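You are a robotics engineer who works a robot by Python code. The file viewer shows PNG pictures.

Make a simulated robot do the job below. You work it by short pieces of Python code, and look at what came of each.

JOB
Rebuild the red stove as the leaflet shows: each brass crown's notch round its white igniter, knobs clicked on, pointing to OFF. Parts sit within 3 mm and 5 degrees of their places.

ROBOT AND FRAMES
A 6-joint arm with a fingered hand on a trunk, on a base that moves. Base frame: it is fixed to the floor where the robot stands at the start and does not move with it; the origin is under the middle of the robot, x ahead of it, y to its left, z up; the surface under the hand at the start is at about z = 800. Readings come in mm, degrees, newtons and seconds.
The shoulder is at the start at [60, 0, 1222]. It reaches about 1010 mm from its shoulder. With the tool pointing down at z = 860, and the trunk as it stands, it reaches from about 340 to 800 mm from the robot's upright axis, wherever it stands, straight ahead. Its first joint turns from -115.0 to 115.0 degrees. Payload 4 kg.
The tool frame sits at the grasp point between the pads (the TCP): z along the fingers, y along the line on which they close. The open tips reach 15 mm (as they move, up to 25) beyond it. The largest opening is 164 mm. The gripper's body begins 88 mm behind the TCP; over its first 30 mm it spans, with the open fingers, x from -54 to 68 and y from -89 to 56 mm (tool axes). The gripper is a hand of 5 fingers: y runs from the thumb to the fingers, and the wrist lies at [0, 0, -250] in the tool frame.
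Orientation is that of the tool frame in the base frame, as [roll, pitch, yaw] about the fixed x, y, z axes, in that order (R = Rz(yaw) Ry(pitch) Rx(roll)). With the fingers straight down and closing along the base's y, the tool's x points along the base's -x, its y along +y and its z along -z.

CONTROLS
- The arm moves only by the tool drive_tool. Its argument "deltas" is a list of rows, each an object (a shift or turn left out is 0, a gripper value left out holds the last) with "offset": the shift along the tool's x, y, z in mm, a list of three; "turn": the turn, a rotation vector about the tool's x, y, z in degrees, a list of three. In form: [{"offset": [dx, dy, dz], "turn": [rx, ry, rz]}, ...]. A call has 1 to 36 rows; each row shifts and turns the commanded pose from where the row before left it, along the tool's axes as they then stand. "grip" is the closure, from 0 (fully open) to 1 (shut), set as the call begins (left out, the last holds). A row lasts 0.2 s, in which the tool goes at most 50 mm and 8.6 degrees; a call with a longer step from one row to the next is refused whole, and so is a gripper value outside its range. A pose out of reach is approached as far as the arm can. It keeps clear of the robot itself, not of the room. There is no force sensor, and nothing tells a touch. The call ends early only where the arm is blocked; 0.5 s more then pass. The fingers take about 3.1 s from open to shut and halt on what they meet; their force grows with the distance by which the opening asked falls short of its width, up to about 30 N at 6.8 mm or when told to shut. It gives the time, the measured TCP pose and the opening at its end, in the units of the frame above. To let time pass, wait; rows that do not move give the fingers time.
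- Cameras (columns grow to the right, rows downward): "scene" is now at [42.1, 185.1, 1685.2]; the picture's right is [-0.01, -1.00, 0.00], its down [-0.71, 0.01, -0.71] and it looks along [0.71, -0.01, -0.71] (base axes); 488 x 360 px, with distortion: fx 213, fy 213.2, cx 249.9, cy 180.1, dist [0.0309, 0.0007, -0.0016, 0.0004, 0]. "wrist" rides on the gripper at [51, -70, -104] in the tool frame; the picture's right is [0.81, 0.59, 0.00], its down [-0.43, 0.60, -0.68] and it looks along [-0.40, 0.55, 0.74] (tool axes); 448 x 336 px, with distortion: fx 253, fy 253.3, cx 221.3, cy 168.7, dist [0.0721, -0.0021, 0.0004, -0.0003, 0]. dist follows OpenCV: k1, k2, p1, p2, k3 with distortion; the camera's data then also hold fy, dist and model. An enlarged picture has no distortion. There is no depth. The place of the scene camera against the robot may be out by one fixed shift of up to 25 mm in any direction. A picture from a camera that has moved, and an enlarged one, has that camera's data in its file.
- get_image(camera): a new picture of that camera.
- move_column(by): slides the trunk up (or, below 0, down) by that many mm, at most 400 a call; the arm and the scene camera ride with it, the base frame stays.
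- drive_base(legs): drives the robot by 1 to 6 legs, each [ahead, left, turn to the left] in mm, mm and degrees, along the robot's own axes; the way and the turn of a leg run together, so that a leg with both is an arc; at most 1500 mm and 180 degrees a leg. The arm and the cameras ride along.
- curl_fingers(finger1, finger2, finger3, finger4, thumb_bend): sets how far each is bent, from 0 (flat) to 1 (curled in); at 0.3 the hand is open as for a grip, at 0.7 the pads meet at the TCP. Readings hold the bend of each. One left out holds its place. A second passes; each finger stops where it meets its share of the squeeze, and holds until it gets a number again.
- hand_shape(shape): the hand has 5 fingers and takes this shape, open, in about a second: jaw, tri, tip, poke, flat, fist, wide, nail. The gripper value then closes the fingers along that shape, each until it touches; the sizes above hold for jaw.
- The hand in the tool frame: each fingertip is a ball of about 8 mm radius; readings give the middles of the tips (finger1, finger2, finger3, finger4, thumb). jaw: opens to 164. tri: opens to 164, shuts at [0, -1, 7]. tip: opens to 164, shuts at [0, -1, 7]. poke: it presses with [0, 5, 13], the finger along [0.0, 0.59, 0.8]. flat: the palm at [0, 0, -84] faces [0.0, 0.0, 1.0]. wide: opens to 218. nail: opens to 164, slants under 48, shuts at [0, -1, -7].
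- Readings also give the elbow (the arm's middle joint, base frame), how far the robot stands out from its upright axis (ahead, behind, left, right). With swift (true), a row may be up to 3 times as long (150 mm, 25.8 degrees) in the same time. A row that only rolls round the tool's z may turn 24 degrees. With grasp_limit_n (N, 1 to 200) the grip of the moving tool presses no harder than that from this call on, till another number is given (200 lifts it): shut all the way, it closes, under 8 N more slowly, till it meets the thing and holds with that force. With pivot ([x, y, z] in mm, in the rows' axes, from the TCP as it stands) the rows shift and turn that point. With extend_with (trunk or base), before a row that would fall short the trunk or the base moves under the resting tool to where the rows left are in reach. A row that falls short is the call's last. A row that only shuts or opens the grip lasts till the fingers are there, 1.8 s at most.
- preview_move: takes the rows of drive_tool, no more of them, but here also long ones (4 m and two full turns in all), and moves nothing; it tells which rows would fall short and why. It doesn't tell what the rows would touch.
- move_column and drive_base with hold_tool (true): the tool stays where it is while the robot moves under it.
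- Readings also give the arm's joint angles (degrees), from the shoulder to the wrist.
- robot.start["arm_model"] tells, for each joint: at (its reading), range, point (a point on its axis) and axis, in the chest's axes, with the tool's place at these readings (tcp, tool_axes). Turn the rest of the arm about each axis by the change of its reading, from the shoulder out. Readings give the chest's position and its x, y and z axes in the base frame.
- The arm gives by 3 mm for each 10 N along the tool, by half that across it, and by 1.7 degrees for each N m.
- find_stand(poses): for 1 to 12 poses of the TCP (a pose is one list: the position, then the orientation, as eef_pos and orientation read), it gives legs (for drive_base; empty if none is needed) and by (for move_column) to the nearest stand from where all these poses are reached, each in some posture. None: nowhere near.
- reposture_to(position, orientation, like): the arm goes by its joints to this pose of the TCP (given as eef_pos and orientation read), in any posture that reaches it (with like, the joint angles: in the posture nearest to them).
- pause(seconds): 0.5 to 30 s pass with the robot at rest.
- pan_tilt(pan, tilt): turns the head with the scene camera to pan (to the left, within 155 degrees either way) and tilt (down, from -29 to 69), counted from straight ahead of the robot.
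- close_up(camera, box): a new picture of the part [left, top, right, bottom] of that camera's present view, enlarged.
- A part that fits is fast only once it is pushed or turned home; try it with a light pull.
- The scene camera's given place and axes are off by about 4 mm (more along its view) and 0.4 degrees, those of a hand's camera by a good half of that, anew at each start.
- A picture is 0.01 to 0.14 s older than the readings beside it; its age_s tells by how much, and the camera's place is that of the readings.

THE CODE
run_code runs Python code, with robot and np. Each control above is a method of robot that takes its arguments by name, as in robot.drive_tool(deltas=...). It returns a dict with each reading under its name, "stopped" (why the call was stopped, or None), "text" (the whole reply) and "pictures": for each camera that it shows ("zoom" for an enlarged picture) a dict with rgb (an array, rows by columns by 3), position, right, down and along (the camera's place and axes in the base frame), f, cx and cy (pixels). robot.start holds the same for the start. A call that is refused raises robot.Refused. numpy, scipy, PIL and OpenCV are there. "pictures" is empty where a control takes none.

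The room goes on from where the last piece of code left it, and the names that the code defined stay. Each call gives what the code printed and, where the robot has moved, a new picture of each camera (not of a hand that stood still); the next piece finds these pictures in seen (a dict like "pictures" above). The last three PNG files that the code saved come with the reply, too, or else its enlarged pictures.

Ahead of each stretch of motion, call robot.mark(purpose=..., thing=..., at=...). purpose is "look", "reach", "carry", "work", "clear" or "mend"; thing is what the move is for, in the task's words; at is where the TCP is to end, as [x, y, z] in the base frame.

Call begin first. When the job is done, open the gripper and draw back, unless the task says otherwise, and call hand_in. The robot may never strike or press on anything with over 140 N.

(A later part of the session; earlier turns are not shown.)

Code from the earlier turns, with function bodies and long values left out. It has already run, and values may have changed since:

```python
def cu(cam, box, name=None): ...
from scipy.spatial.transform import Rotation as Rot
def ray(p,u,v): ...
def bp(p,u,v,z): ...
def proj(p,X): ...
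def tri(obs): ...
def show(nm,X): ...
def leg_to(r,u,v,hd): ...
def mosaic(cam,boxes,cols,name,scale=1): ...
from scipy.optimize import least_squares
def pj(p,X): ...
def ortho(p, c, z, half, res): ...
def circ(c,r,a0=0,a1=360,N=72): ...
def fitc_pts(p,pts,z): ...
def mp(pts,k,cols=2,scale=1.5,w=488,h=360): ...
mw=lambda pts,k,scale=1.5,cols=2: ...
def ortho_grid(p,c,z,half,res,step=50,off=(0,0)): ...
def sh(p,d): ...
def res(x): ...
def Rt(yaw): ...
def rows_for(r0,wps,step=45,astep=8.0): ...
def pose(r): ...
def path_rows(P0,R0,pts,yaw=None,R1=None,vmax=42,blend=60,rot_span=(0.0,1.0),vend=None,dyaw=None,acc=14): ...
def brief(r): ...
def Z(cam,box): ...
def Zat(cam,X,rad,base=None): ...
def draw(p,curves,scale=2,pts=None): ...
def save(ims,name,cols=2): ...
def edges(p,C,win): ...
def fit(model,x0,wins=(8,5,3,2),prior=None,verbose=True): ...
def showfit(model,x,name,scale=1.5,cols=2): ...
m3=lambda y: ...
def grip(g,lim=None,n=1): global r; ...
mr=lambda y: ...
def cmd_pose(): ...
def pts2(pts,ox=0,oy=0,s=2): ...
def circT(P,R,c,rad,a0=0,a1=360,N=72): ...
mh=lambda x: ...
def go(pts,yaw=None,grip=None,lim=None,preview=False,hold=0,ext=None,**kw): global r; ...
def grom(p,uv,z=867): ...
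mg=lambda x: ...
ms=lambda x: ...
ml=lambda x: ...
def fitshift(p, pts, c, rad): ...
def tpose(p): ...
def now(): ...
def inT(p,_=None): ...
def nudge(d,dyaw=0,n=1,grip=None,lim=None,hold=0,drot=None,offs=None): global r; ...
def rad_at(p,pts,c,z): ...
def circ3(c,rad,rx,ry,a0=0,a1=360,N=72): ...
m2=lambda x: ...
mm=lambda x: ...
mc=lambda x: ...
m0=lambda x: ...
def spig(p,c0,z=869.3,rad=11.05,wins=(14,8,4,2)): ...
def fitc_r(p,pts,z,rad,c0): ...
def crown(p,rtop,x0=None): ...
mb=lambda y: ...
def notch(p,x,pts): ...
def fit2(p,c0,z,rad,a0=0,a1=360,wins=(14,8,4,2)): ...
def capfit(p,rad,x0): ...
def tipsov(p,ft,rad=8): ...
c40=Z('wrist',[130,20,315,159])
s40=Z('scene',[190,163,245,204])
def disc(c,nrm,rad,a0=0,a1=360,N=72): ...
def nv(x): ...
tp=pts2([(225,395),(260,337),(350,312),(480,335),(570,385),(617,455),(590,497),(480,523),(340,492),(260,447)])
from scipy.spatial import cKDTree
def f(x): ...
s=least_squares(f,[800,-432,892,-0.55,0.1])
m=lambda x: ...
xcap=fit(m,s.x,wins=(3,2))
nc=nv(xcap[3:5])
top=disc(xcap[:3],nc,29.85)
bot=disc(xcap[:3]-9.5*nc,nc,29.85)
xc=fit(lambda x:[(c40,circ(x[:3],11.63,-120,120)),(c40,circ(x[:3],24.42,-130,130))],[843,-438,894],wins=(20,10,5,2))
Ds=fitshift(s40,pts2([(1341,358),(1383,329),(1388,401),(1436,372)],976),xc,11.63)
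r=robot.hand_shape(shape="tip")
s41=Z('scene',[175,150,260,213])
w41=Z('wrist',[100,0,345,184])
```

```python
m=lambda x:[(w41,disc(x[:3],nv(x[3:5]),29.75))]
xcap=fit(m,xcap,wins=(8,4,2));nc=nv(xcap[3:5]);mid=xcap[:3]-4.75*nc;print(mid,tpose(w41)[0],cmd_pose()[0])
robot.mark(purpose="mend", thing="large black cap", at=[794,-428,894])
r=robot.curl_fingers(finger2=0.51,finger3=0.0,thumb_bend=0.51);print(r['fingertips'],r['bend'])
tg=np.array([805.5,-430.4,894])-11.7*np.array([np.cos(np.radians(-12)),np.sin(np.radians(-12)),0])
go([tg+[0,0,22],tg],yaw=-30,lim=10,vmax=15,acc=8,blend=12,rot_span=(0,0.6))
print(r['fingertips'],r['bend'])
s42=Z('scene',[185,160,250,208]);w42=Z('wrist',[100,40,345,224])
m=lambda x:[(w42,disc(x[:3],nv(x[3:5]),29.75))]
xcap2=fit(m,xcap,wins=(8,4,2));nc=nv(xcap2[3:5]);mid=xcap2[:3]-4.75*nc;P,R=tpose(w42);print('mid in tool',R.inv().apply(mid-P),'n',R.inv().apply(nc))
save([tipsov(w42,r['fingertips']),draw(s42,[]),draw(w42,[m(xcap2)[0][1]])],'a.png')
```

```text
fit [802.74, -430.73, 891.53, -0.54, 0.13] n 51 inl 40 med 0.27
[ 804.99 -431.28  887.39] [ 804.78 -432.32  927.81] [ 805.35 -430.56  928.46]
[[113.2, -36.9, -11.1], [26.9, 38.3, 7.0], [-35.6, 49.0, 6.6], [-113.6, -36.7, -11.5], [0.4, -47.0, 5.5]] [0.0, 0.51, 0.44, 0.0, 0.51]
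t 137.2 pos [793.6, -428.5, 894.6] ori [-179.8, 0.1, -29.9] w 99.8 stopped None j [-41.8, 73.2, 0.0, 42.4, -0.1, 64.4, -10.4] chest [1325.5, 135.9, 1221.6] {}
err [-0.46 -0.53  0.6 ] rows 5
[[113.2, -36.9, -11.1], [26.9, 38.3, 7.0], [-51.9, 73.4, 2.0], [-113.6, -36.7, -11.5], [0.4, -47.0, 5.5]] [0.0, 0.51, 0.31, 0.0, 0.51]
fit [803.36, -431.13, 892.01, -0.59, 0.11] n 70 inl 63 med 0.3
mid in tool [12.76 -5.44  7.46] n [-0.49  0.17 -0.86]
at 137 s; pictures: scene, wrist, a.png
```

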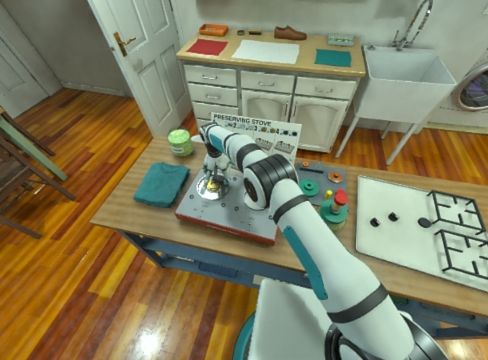

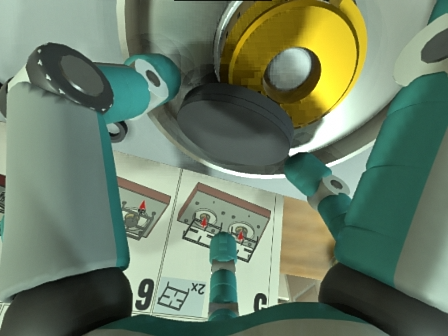

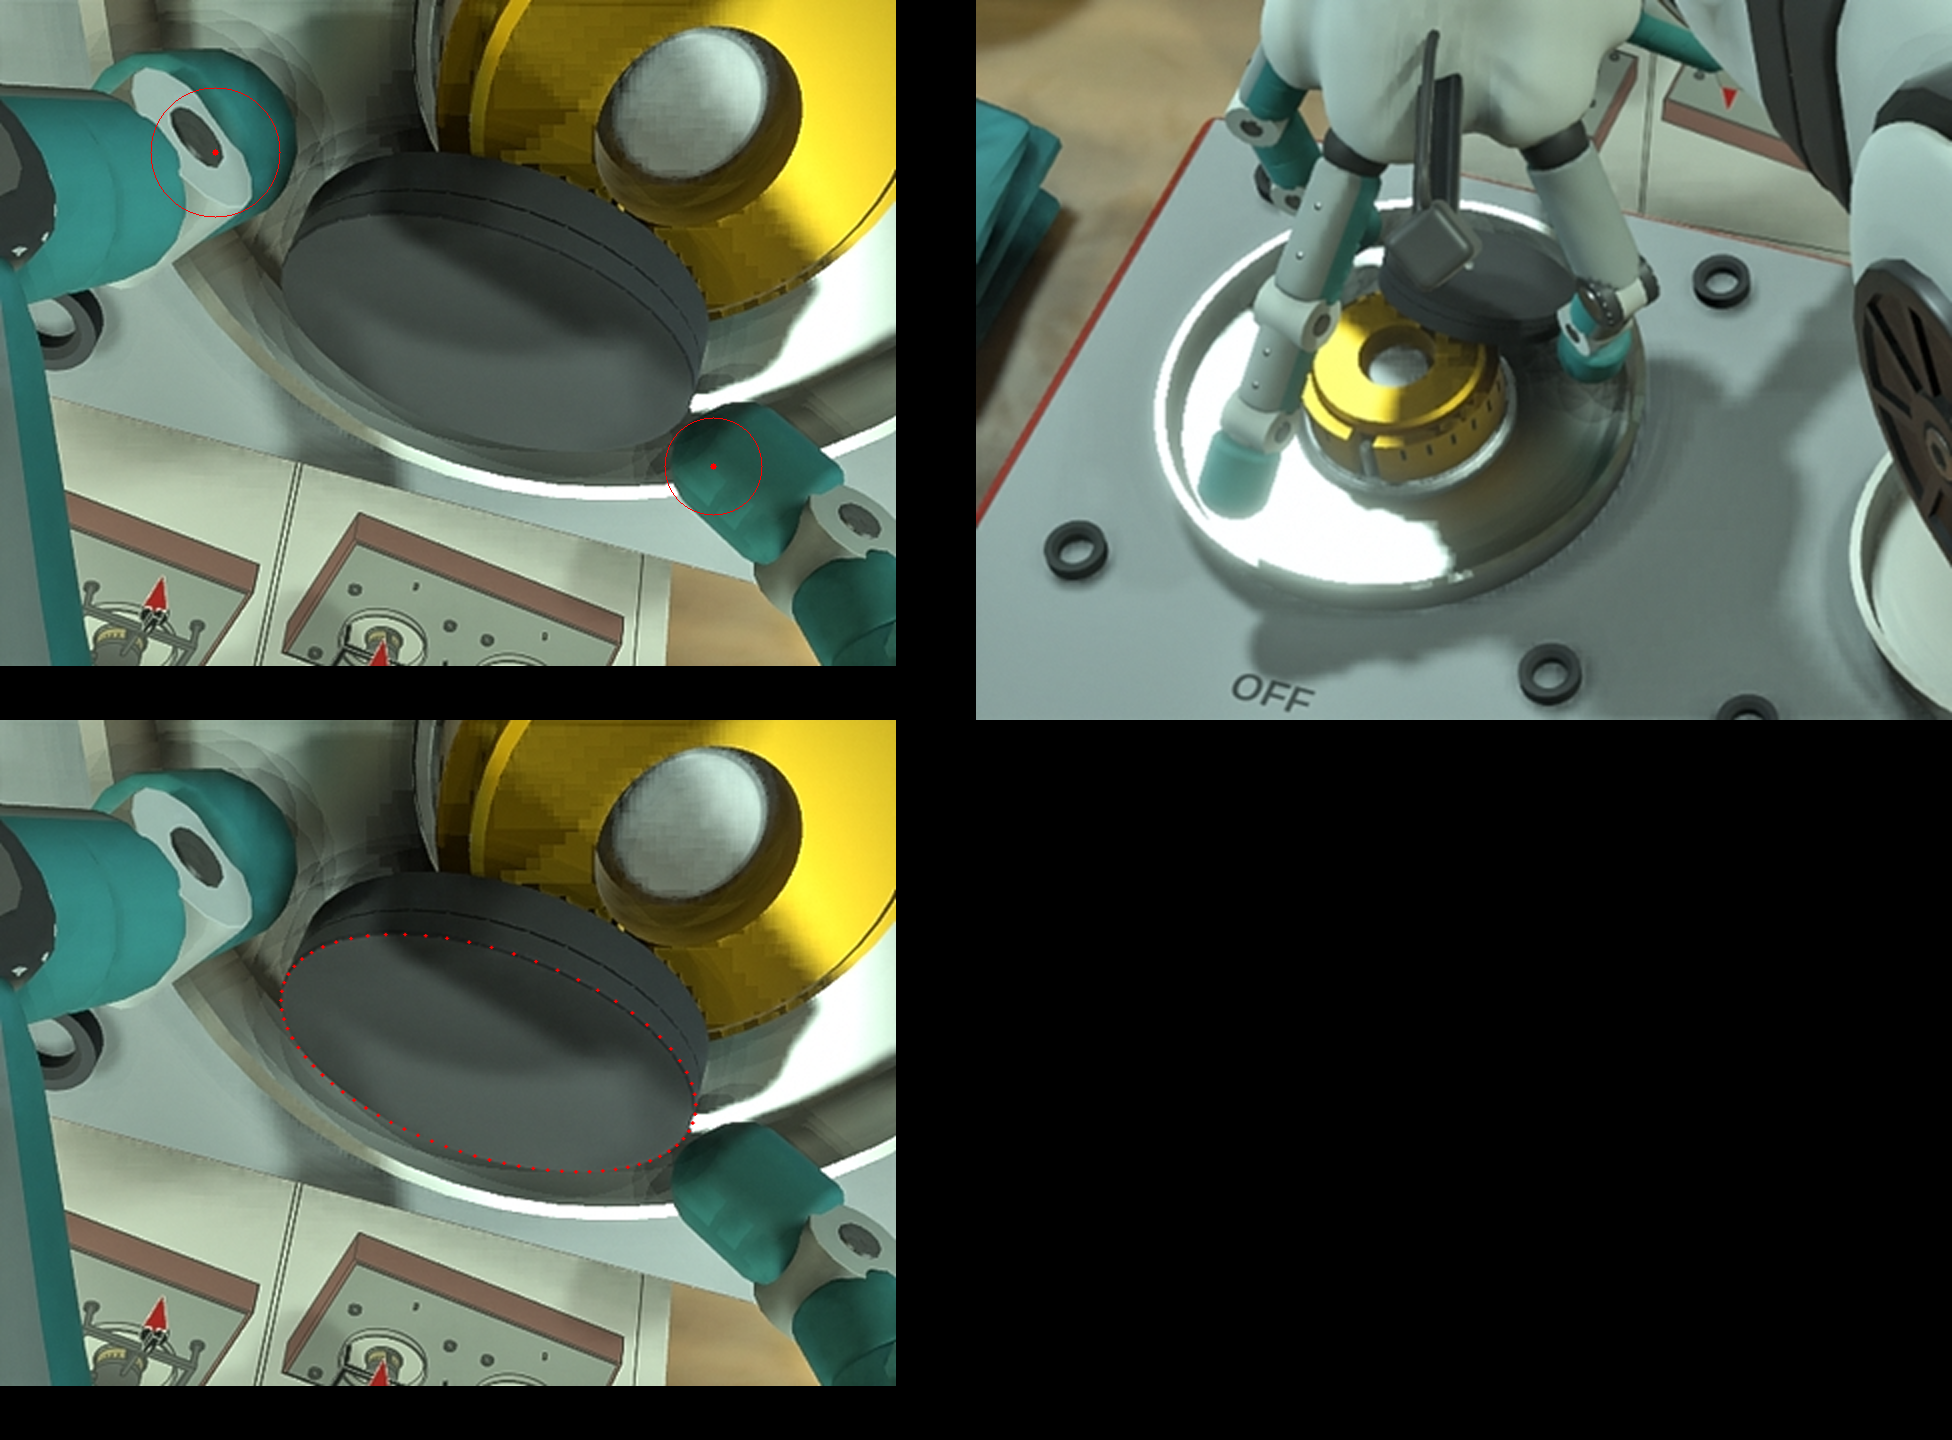

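```python
r=robot.curl_fingers(finger2=0.6,thumb_bend=0.6);brief(r);print(r['fingertips'],r['bend'])
def capstate(x0,box=[100,40,345,224]):
    w=Z('wrist',box);m=lambda x:[(w,disc(x[:3],nv(x[3:5]),29.75))]
    x=fit(m,x0,wins=(10,6,3,2));nc=nv(x[3:5]);mid=x[:3]-4.75*nc;P,R=tpose(w)
    print('mid',mid,'in tool',R.inv().apply(mid-P),'tilt',round(np.degrees(np.arccos(nc[2])),1),'az',round(np.degrees(np.arctan2(nc[1],nc[0])),1))
    return x,w,draw(w,[m(x)[0][1],disc(x[:3]-9.5*nc,nc,29.85)])
xcap3,w43,im=capstate(xcap2);s43=Z('scene',[185,160,250,208])
save([im,draw(s43,[])],'a.png')
```

```text
t 138.4 pos [793.8, -428.4, 894.9] ori [-179.7, 0.1, -29.8] w 99.6 stopped None j [-41.8, 73.1, 0.0, 42.4, -0.1, 64.4, -10.4] chest [1325.6, 136.0, 1221.6] {}
[[113.2, -36.9, -11.1], [24.8, 35.3, 9.3], [-59.0, 82.2, -2.7], [-113.6, -36.7, -11.5], [0.6, -30.6, 7.0]] [0.0, 0.53, 0.22, 0.0, 0.6]
fit [805.07, -431.88, 895.85, -0.54, 0.15] n 45 inl 31 med 0.48
mid [ 807.31 -432.5   891.71] in tool [14.41 -5.18  3.88] tilt 29.2 az 164.6
at 138 s; pictures: scene, wrist, a.png
```

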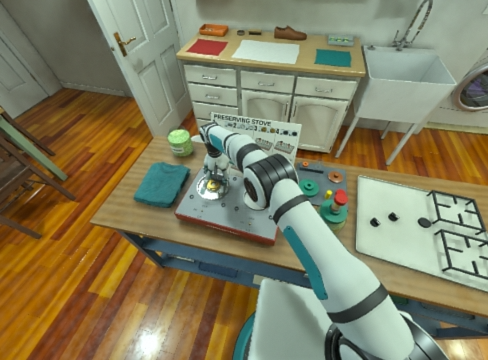

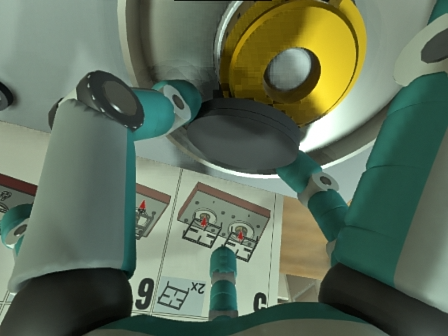

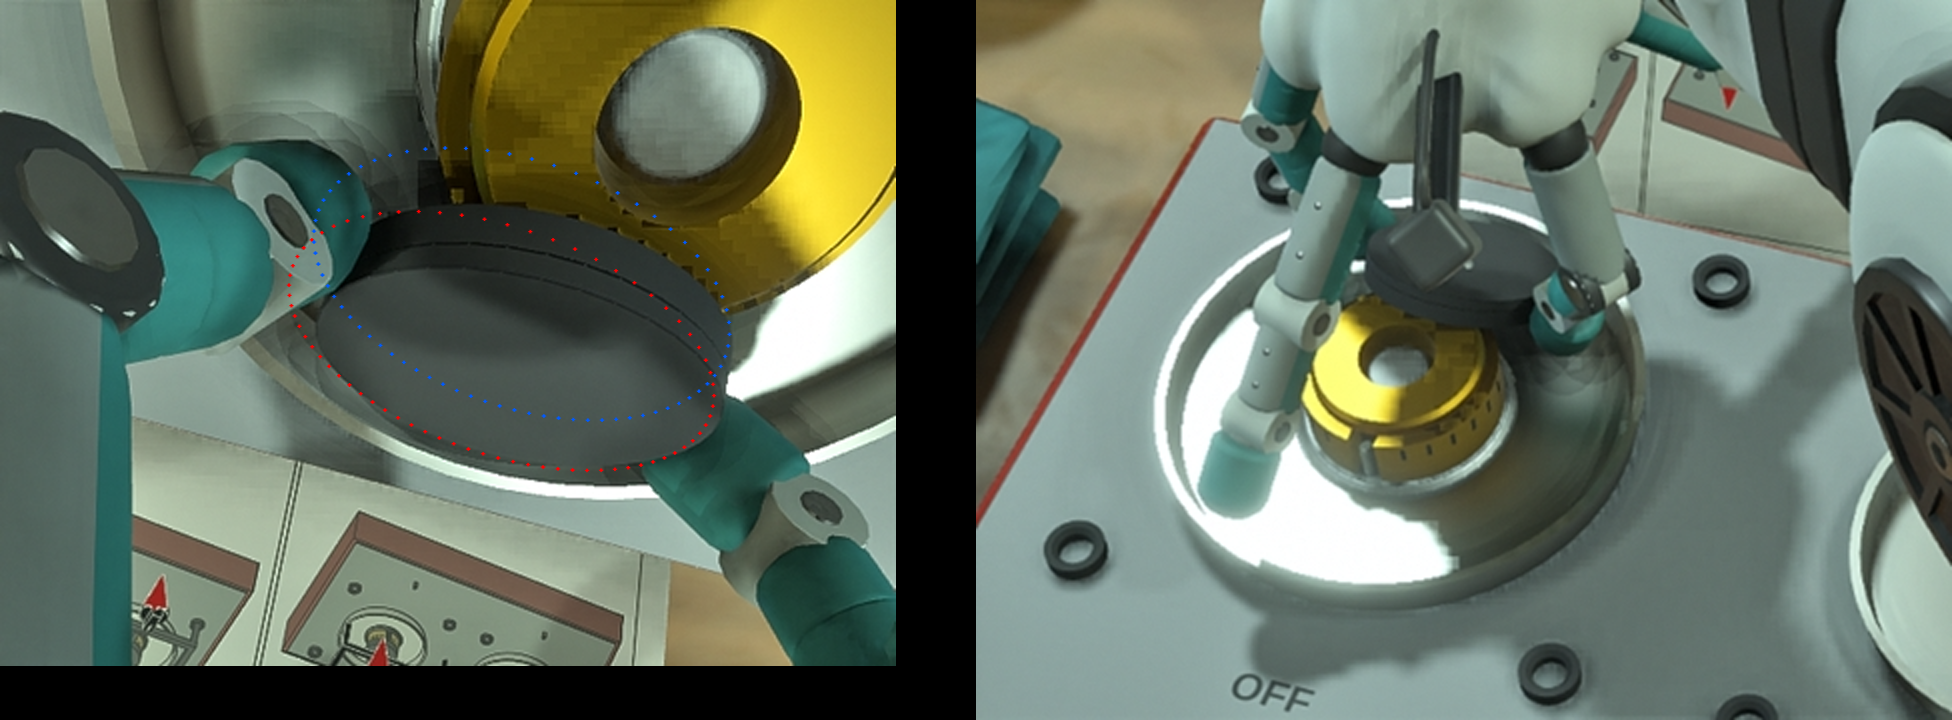

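```python
def capman(w,pts,x0,ox=0,oy=0):
    tp=pts2(pts,ox,oy)
    s=least_squares(lambda x:cKDTree(pj(w,disc(x[:3],nv(x[3:5]),29.7,N=2000))).query(tp)[0],x0)
    m=lambda x:[(w,disc(x[:3],nv(x[3:5]),29.75))]
    x=fit(m,s.x,wins=(2,1.5));nc=nv(x[3:5]);mid=x[:3]-4.75*nc;P,R=tpose(w)
    print('mid',mid,'in tool',R.inv().apply(mid-P),'tilt',round(np.degrees(np.arccos(nc[2])),1),'az',round(np.degrees(np.arctan2(nc[1],nc[0])),1))
    return x,draw(w,[m(x)[0][1],disc(x[:3]-9.5*nc,nc,29.85)])
xcap3,im=capman(w43,[(316,325),(350,284),(440,267),(560,285),(670,335),(722,405),(690,452),(590,471),(470,452),(370,400)],xcap2)
nc=nv(xcap3[3:5]);ft=np.array(r['fingertips']);P,R=tpose(w43);ftb=R.apply(ft)+P
for i in (1,4):
    d=ftb[i]-(xcap3[:3]-4.75*nc);print('tip',i,'above mid-plane',d@nc,'radial',np.linalg.norm(d-(d@nc)*nc),d)
save([im],'a.png')
```

```text
fit [799.82, -437.92, 891.65, -0.59, 0.05] n 58 inl 51 med 0.24
mid [ 802.23 -438.11  887.56] in tool [12.8   2.22  8.04] tilt 30.5 az 175.5
tip 1 above mid-plane 0.5442334803030477 radial 35.211296121597904 [ -6.   -34.68  -1.28]
tip 4 above mid-plane -0.5807715305648189 radial 35.02115322615779 [ 5.69 34.54  1.06]
at 138 s; pictures: a.png
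```

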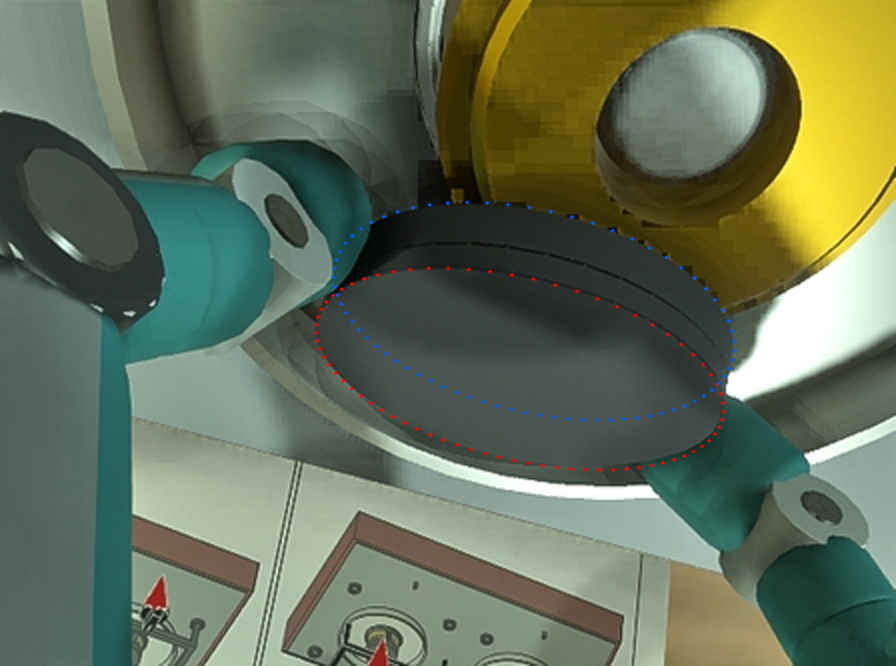

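```python
Pc,Rc=cmd_pose();midT=np.array([12.8,2.2,8.0])
ax=np.cross(nc,[0,0,1]);ax/=np.linalg.norm(ax)
R1=Rot.from_rotvec(ax*np.radians(16))*Rc
tg=np.array([841.5,-438.2,918])-R1.apply(midT);print(tg)
robot.mark(purpose="mend", thing="large black cap", at=tg.tolist())
go([Pc+[0,0,34],tg],R1=R1,vmax=10,acc=6,blend=18,rot_span=(0.25,1))
print(r['fingertips'],r['bend'])
n1=Rot.from_rotvec(ax*np.radians(16)).apply(nc)
P,R=now();x0=[*(P+R.apply(midT)+4.75*n1),n1[0]/n1[2],n1[1]/n1[2]]
xcap4,w44,im=capstate(x0);s44=Z('scene',[185,160,250,208])
save([im,draw(s44,[])],'a.png')
```

```text
[ 834.12 -430.1   928.62]
t 140.5 pos [834.7, -429.7, 929.5] ori [173.1, 14.2, -30.8] w 99.6 stopped None j [-49.2, 57.9, 0.0, 67.9, -18.8, 48.0, 9.0] chest [1326.0, 135.8, 1221.6] {}
err [0.58 0.4  0.88] rows 8
[[113.2, -36.9, -11.1], [26.5, 39.3, 9.7], [-59.7, 83.9, -4.0], [-113.6, -36.7, -11.5], [-0.4, -27.2, 5.5]] [0.0, 0.51, 0.2, 0.0, 0.6]
fit [842.34, -441.4, 924.67, -0.23, -0.02] n 59 inl 47 med 0.42
mid [ 843.39 -441.32  920.04] in tool [15.07  3.83  5.86] tilt 12.8 az -175.9
at 140 s; pictures: scene, wrist, a.png
```

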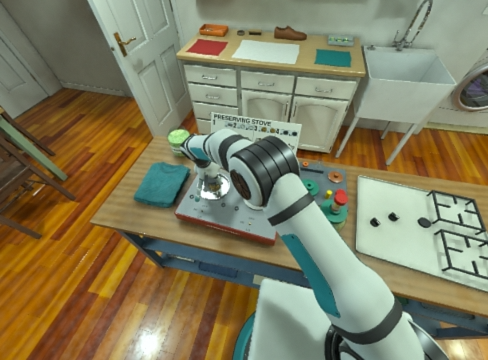

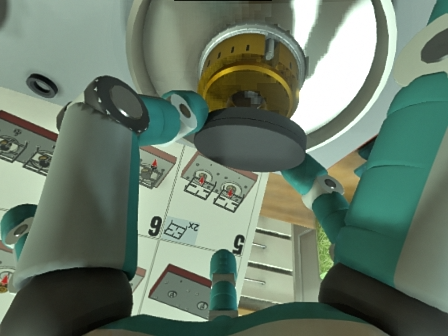

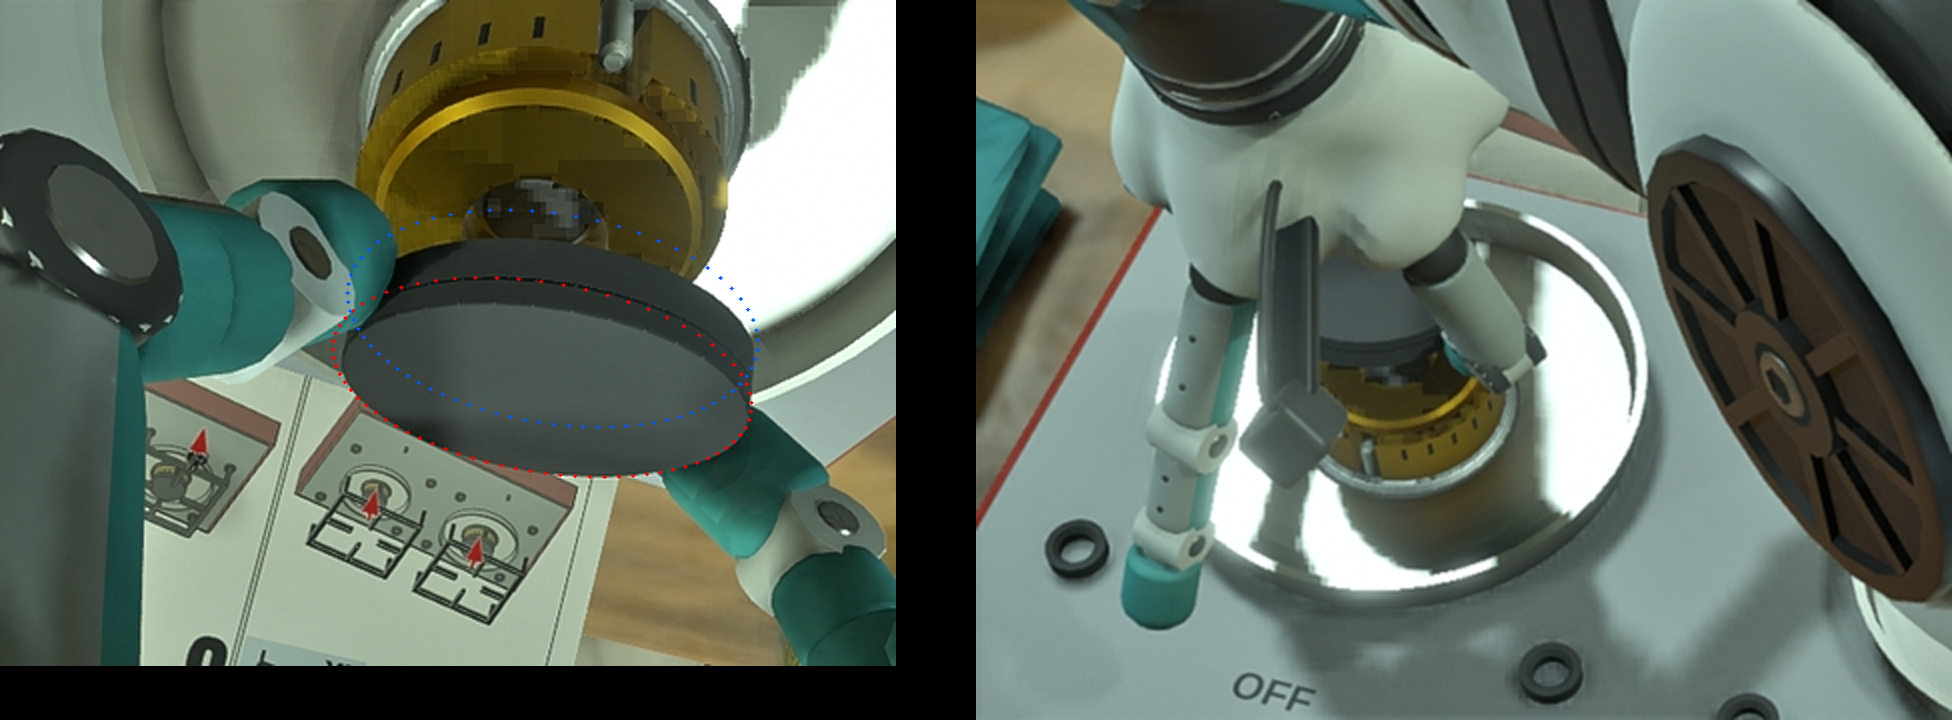

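```python
xcap4,im=capman(w44,[(342,365),(375,321),(470,303),(600,318),(700,364),(748,422),(715,458),(610,477),(490,462),(390,420)],xcap4)
def crown_near(p,c0,rtop,z=894.3):
    az=np.degrees(np.arctan2(p['position'][1]-c0[1],p['position'][0]-c0[0]))
    m=lambda x:[(p,circ([x[0],x[1],z],rtop,az-75,az+75,40)),(p,circ([x[0],x[1],z-1.5],rtop+1.5,az-60,az+60,40))]
    return m
print(fitc_r(w44,pts2([(387,205),(430,138),(535,106),(635,140),(690,225)]),894.3,24.42,[843,-438]))
print(fitc_pts(w44,pts2([(387,205),(430,138),(535,106),(635,140),(690,225)]),894.3))
c=fitc_r(w44,pts2([(387,205),(430,138),(535,106),(635,140),(690,225)]),894.3,24.42,[843,-438])[0]
save([im,draw(w44,[circ([*c,894.3],24.42),circ([*c,894.3],11.63),circ([*c,871.3],29.9)])],'a.png')
```

```text
fit [838.56, -443.79, 923.05, -0.26, -0.05] n 69 inl 64 med 0.2
mid [ 839.75 -443.57  918.45] in tool [13.54  7.34  8.34] tilt 14.8 az -169.7
(array([ 842.53, -438.6 ]), array([-0.29,  0.04,  0.31, -0.32, -0.06]))
(array([ 842.87, -438.44,  894.3 ]), np.float64(24.13), 0.2)
at 140 s; pictures: a.png
```

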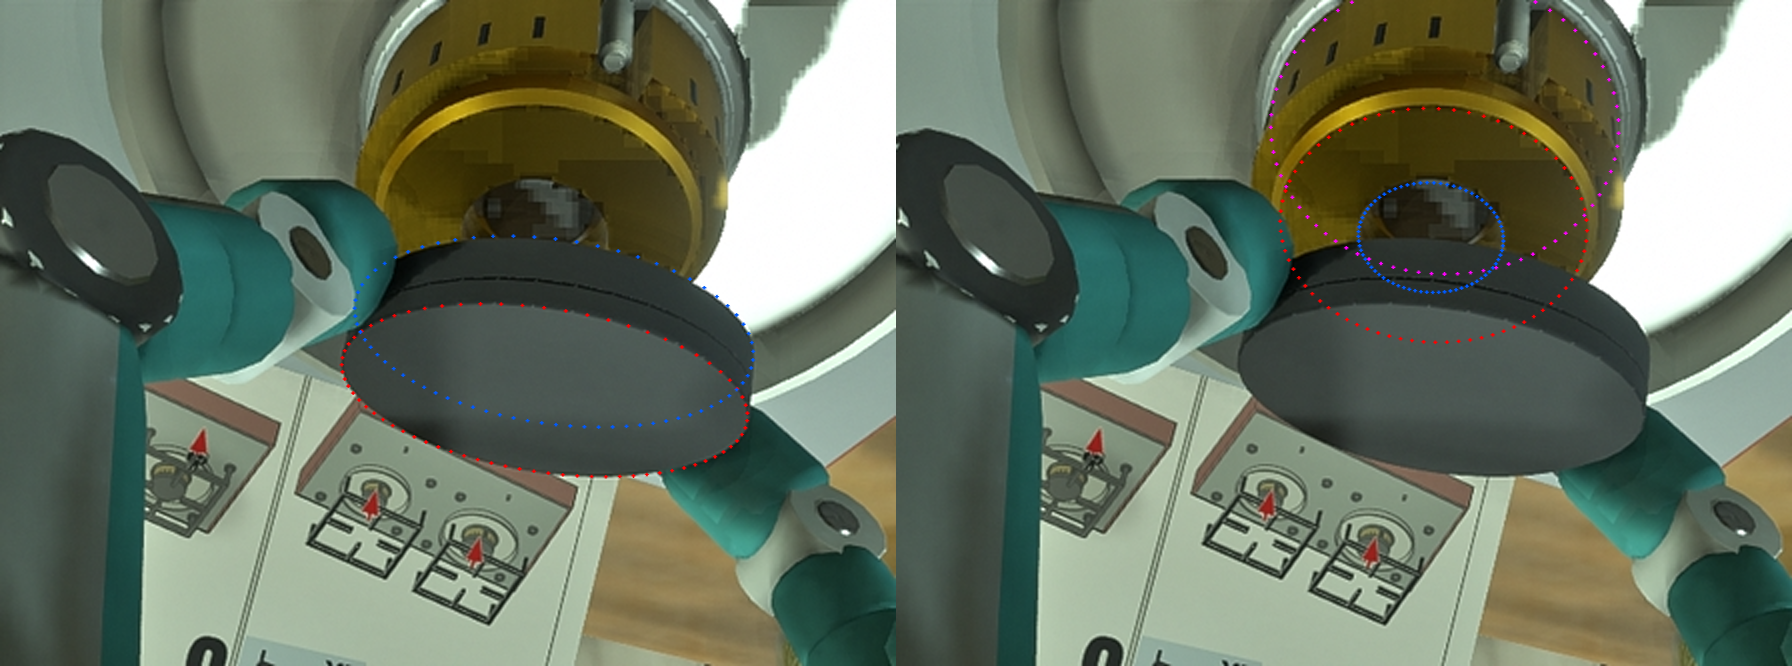

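```python
nc=nv(xcap4[3:5]);mid=xcap4[:3]-4.75*nc;P,R=tpose(w44);midT=R.inv().apply(mid-P)
ax=np.cross(nc,[0,0,1]);ax/=np.linalg.norm(ax);dR=Rot.from_rotvec(ax*np.radians(4))
u_=np.r_[nc[:2]/np.linalg.norm(nc[:2]),0]
want=np.array([842.8,-438.5,903.5])+1.6*u_
Pc,Rc=cmd_pose();R1=dR*Rc
tg=Pc+Rc.apply(midT)+(want-mid)-R1.apply(midT);print(tg)
robot.mark(purpose="mend", thing="large black cap", at=tg.tolist())
go([tg+[0,0,8],tg],R1=R1,vmax=5,acc=4,blend=4,rot_span=(0,0.7))
n1=dR.apply(nc);P,R=now();x0=[*(P+R.apply(midT)+4.75*n1),n1[0]/n1[2],n1[1]/n1[2]]
w45=Z('wrist',[165,70,325,190]);s45=Z('scene',[185,160,250,208])
m=lambda x:[(w45,disc(x[:3],nv(x[3:5]),29.75))]
xcap5=fit(m,x0,wins=(5,3,2));nc=nv(xcap5[3:5]);print('mid',xcap5[:3]-4.75*nc,np.degrees(np.arccos(nc[2])),r['fingertips'])
save([draw(w45,[m(xcap5)[0][1],circ([842.8,-438.5,894.3],24.42),circ([842.8,-438.5,871.3],29.9)]),draw(s45,[])],'a.png')
```

```text
[ 836.37 -425.41  913.82]
t 141.9 pos [835.8, -426.6, 914.1] ori [170.2, 17.4, -31.5] w 99.6 stopped None j [-50.3, 57.5, 0.0, 72.0, -25.5, 42.9, 16.0] chest [1326.0, 135.8, 1221.6] {}
err [-0.57 -1.19  0.28] rows 5
fit [838.12, -440.7, 909.44, -0.18, -0.04] n 71 inl 68 med 0.26
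mid [ 838.96 -440.53  904.77] 10.382502036370138 [[113.2, -36.9, -11.1], [26.5, 39.3, 9.7], [-59.7, 83.9, -4.0], [-113.6, -36.7, -11.5], [-0.4, -27.2, 5.5]]
at 142 s; pictures: scene, wrist, a.png
```

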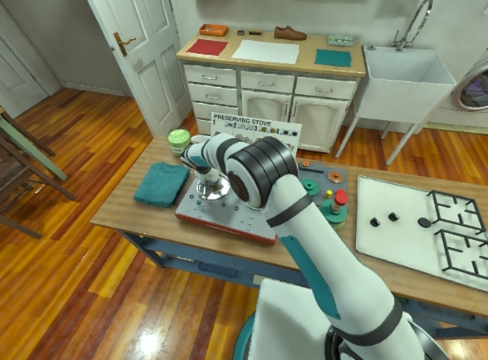

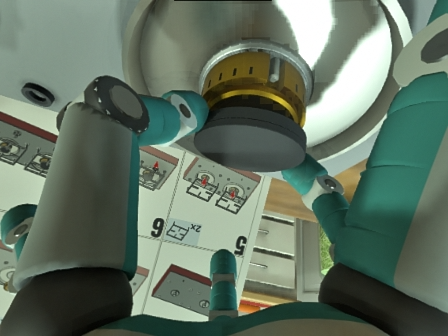

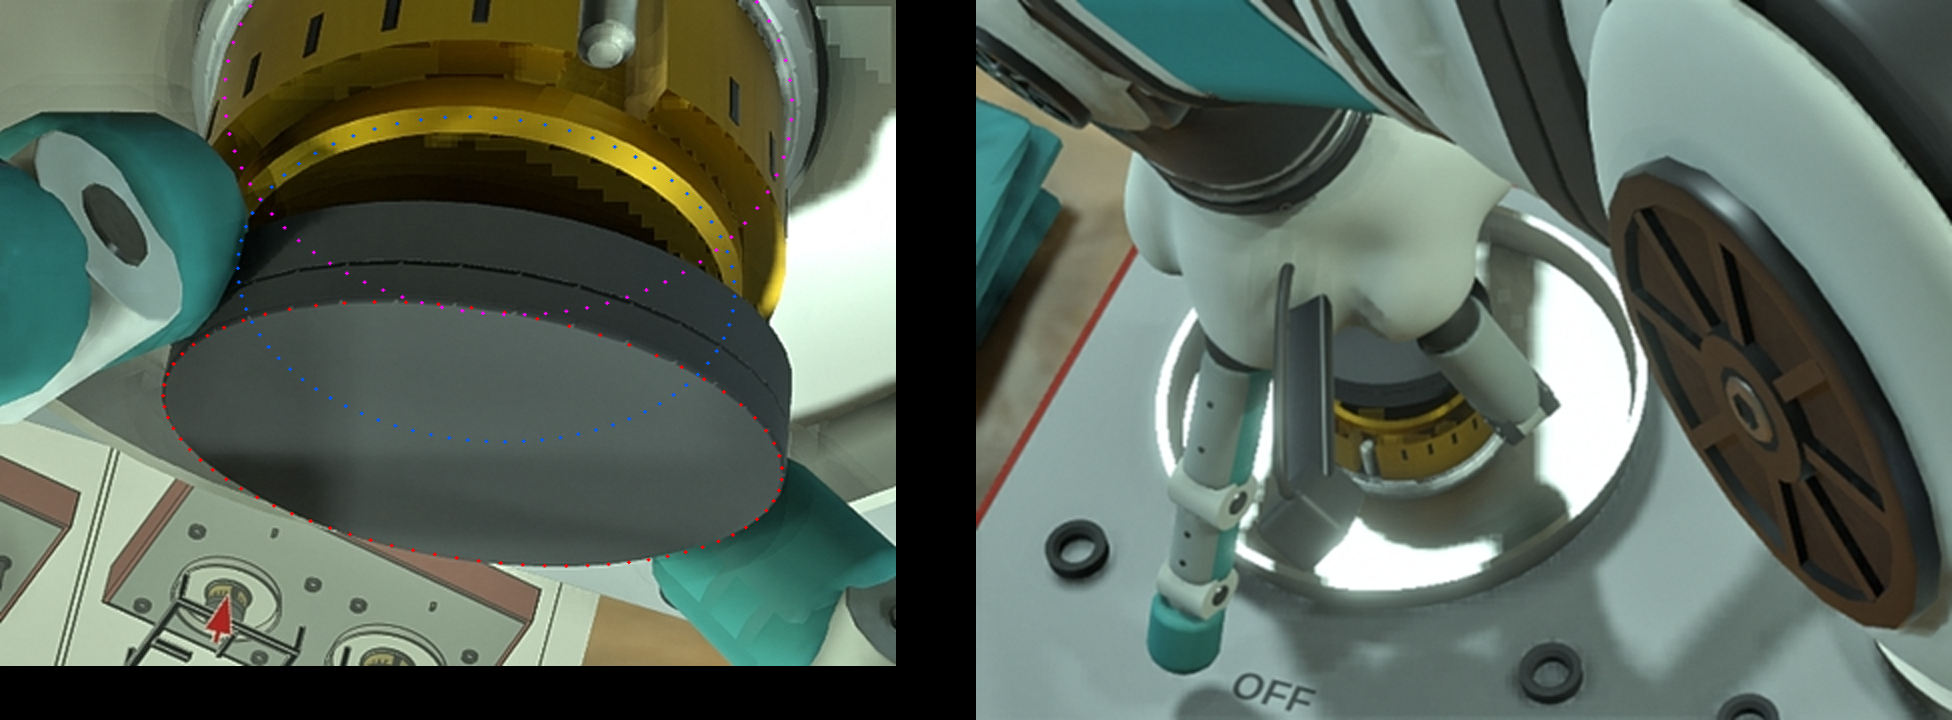

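```python
ptsA=pts2([(273,199),(350,153),(460,135),(580,155),(670,205),(722,275)])
for z in (893,894.3,895.5): print(z,fitc_r(w45,ptsA,z,24.42,[843,-438]))
az=np.degrees(np.arctan2(w45['position'][1]+438.5,w45['position'][0]-842))
m=lambda x:[(w45,circ(x[:3],24.42,az-70,az+60,50)),(w45,circ([x[0],x[1],x[2]-1.5],25.92,az-75,az+55,50)),(w45,circ([x[0],x[1],x[2]-5],29.9,az-100,az-75,15)),(w45,circ([x[0],x[1],x[2]-5],29.9,az-20,az+35,20))]
c=fitc_r(w45,ptsA,894.3,24.42,[843,-438])[0]
xc=fit(m,[*c,894.3],wins=(4,3,2))
showfit(m,xc,'a.png',2)
```

```text
893 (array([ 839.55, -439.61]), array([ 0.14,  0.04, -0.03, -0.11, -0.11,  0.27]))
894.3 (array([ 840.62, -439.09]), array([ 0.01,  0.03,  0.04, -0.04, -0.11,  0.12]))
895.5 (array([ 841.61, -438.62]), array([-0.12,  0.03,  0.1 ,  0.03, -0.11, -0.  ]))
fit [841.98, -438.15, 895.6] n 131 inl 130 med 0.24
at 142 s; pictures: a.png
```

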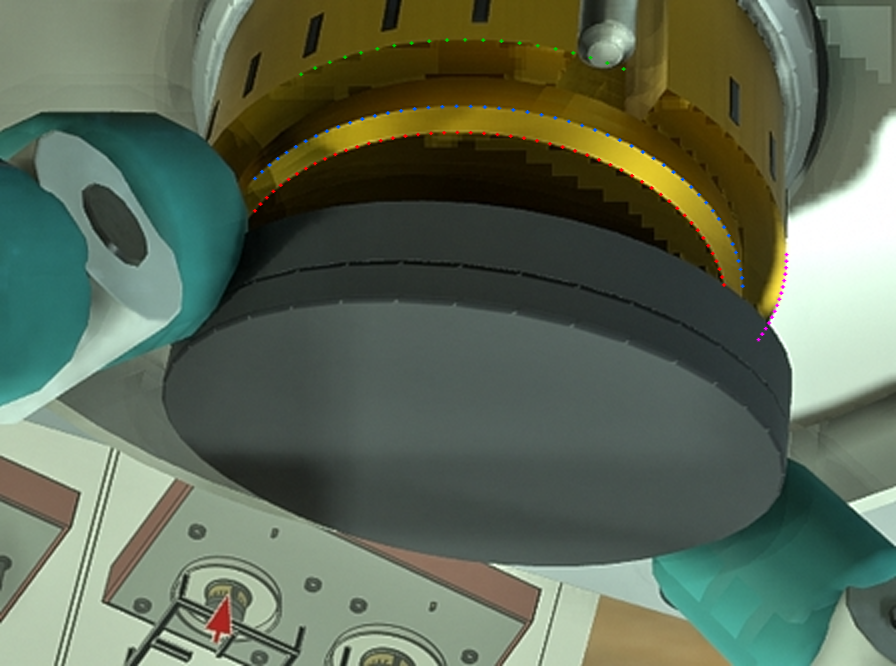

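```python
nudge(None,offs=[[0.6,0.8,0],[0.5,0.7,-0.5],[0,0,-2],[0,0,-2],[0.3,0,-2]])
w46=Z('wrist',[165,70,325,190]);s46=Z('scene',[185,160,250,208])
P,R=tpose(w46);n1=nc;x0=[*(P+R.apply(midT)+4.75*n1),n1[0]/n1[2],n1[1]/n1[2]]
mm=lambda x:[(w46,disc(x[:3],nv(x[3:5]),29.75))]
xcap6=fit(mm,x0,wins=(8,5,3,2));nc=nv(xcap6[3:5]);print('mid',xcap6[:3]-4.75*nc,np.degrees(np.arccos(nc[2])),r['fingertips'])
save([draw(w46,[mm(xcap6)[0][1],circ([841.6,-438.4,895.2],24.42),circ([841.6,-438.4,890.2],29.9)]),draw(s46,[])],'a.png')
```

```text
t 143.4 pos [837.8, -424.7, 908.1] ori [170.1, 17.4, -31.5] w 99.6 stopped None j [-50.4, 57.8, 0.0, 72.6, -25.9, 42.1, 16.7] chest [1326.1, 135.9, 1221.6] {}
settled [ 837.03 -425.02  907.2 ] [170.01  17.4  -31.51] moved [ 2.63  2.31 -8.37] asked [ 1.4  1.5 -6.5]
fit [841.51, -438.37, 901.22, -0.1, -0.05] n 69 inl 59 med 0.26
mid [ 841.99 -438.14  896.51] 6.464974704751648 [[113.2, -36.9, -11.1], [26.5, 39.3, 9.7], [-59.7, 83.9, -4.0], [-113.6, -36.7, -11.5], [-0.4, -27.2, 5.5]]
at 143 s; pictures: scene, wrist, a.png
```

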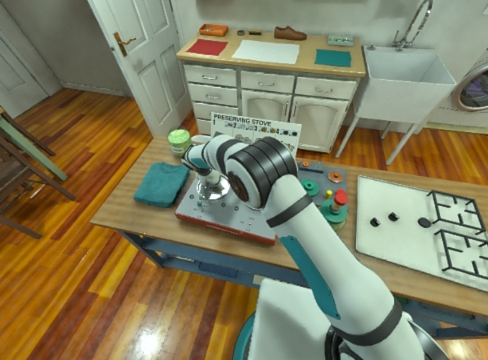

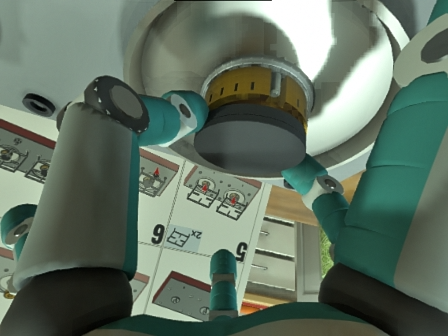

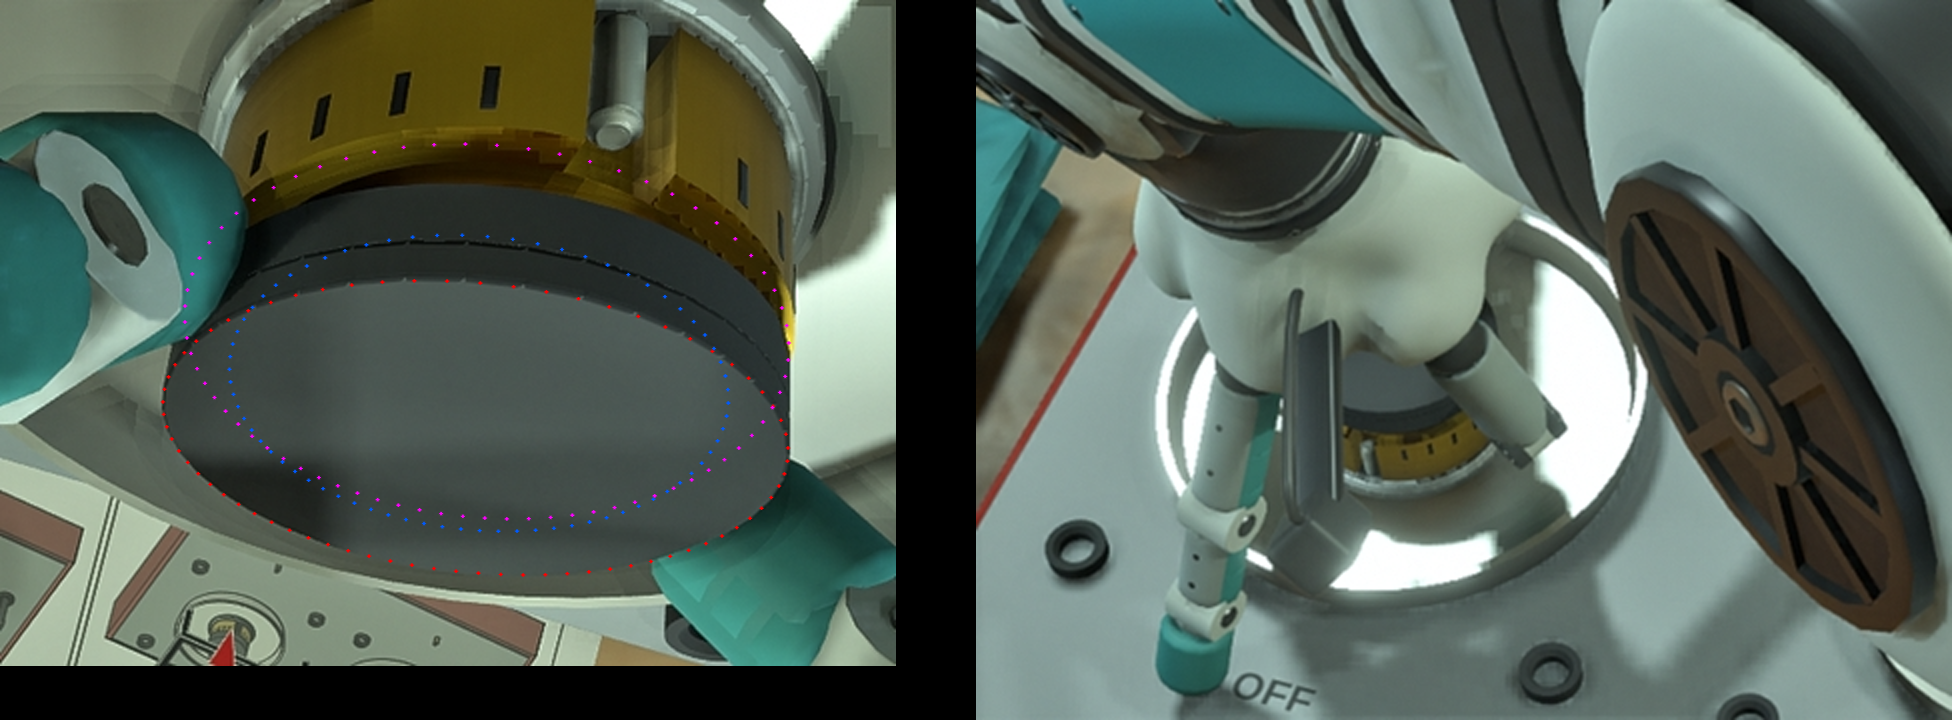

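```python
robot.mark(purpose="clear", thing="large black cap", at=[838,-425,908])
r=robot.curl_fingers(finger2=0.45,thumb_bend=0.52);brief(r);print(r['fingertips'])
w47=Z('wrist',[165,70,325,190]);s47=Z('scene',[185,160,250,208])
mm=lambda x:[(w47,disc(x[:3],nv(x[3:5]),29.75))]
xcap7=fit(mm,[842,-438.3,899,0,0],wins=(14,8,5,3,2));nc=nv(xcap7[3:5]);print('mid',xcap7[:3]-4.75*nc,np.degrees(np.arccos(nc[2])))
save([draw(w47,[mm(xcap7)[0][1]]),draw(s47,[])],'a.png')
```

```text
t 144.6 pos [837.8, -424.8, 908.1] ori [170.2, 17.4, -31.5] w 99.6 stopped None j [-50.4, 57.8, 0.0, 72.6, -25.9, 42.2, 16.6] chest [1326.1, 135.9, 1221.6] {}
[[113.2, -36.9, -11.1], [34.8, 48.0, 7.3], [-64.8, 89.7, -6.7], [-113.6, -36.7, -11.5], [0.0, -43.5, 5.3]]
fit [845.08, -438.21, 901.35, 0.01, 0.04] n 50 inl 38 med 0.44
mid [ 845.03 -438.42  896.61] 2.6213341056437884
at 145 s; pictures: scene, wrist, a.png
```

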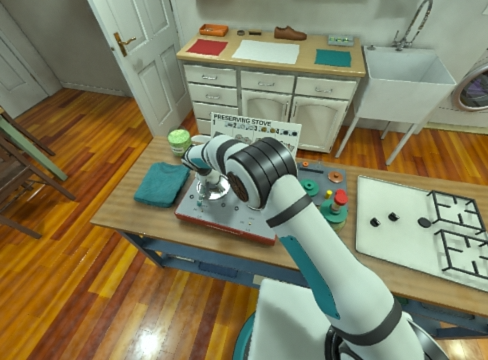

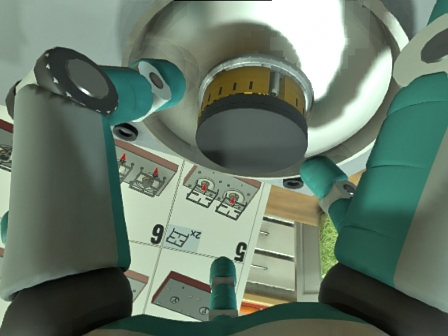

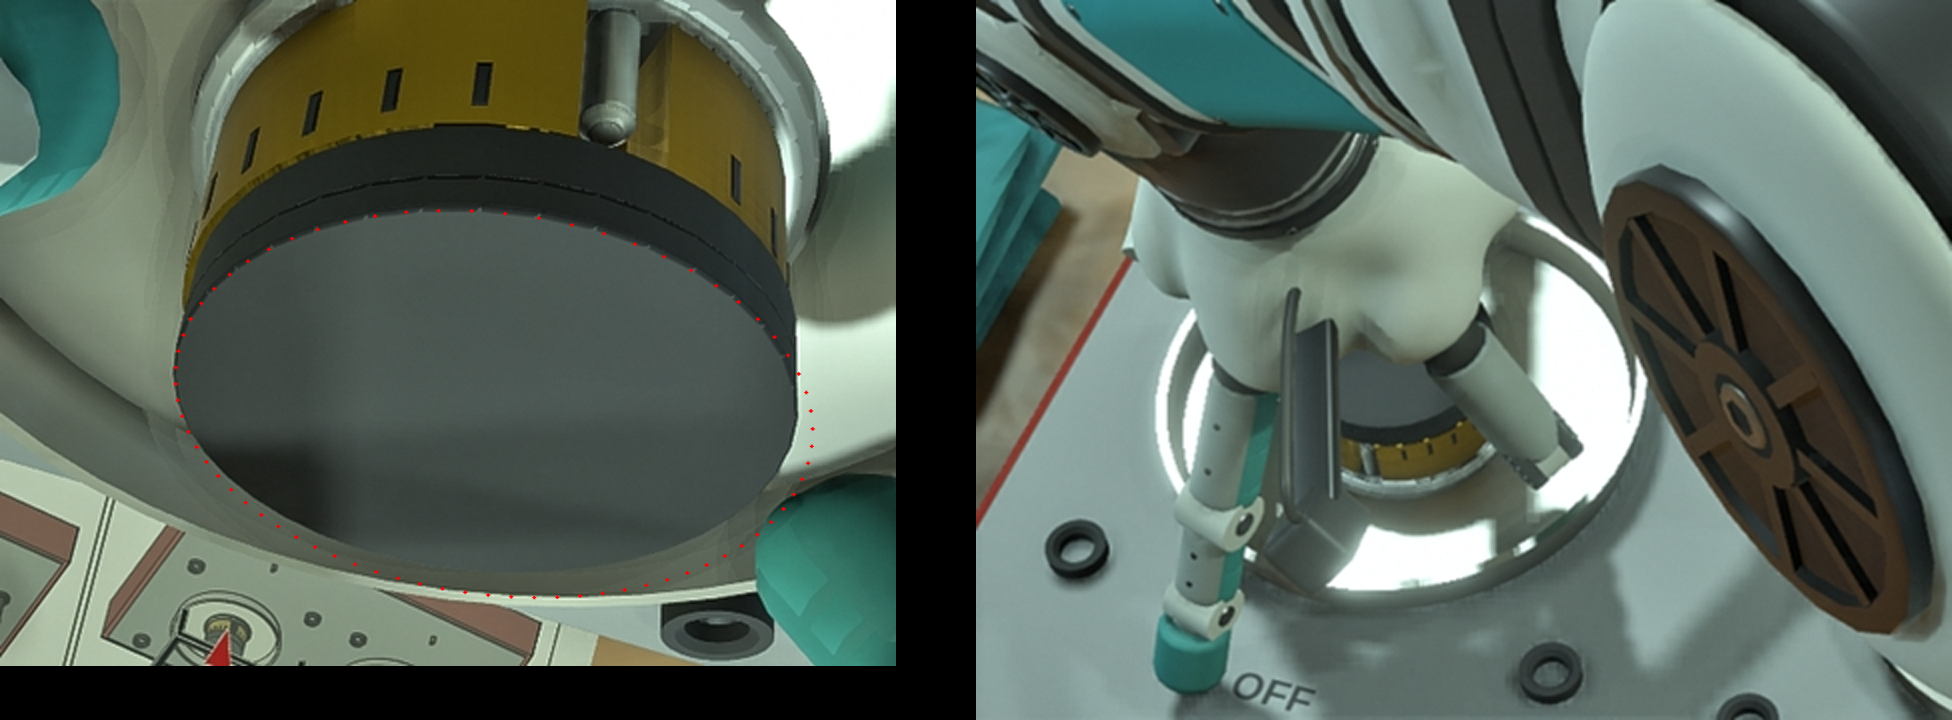

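```python
xcap7,im=capman(w47,[(175,375),(230,276),(350,219),(470,211),(600,232),(720,286),(797,410),(740,520),(540,572),(330,537),(220,470)],[842,-438.3,899,0,0])
S47=robot.get_image(camera='scene')['pictures']['scene']
t47=Z('scene',[385,180,488,256]);u47=Z('scene',[398,205,488,271]);v47=Z('scene',[400,200,460,244])
D1=np.array([7.3,-16.4,-15.2])
save([im,draw(t47,[]),draw(u47,[]),ortho_grid(sh(t47,D1),(640,500),811,180,0.5,step=20)],'a.png')
```

```text
fit [842.81, -438.44, 898.33, -0.0, -0.0] n 68 inl 65 med 0.15
mid [ 842.83 -438.43  893.58] in tool [15.45  6.63 10.82] tilt 0.3 az -153.2
at 145 s; pictures: a.png
```

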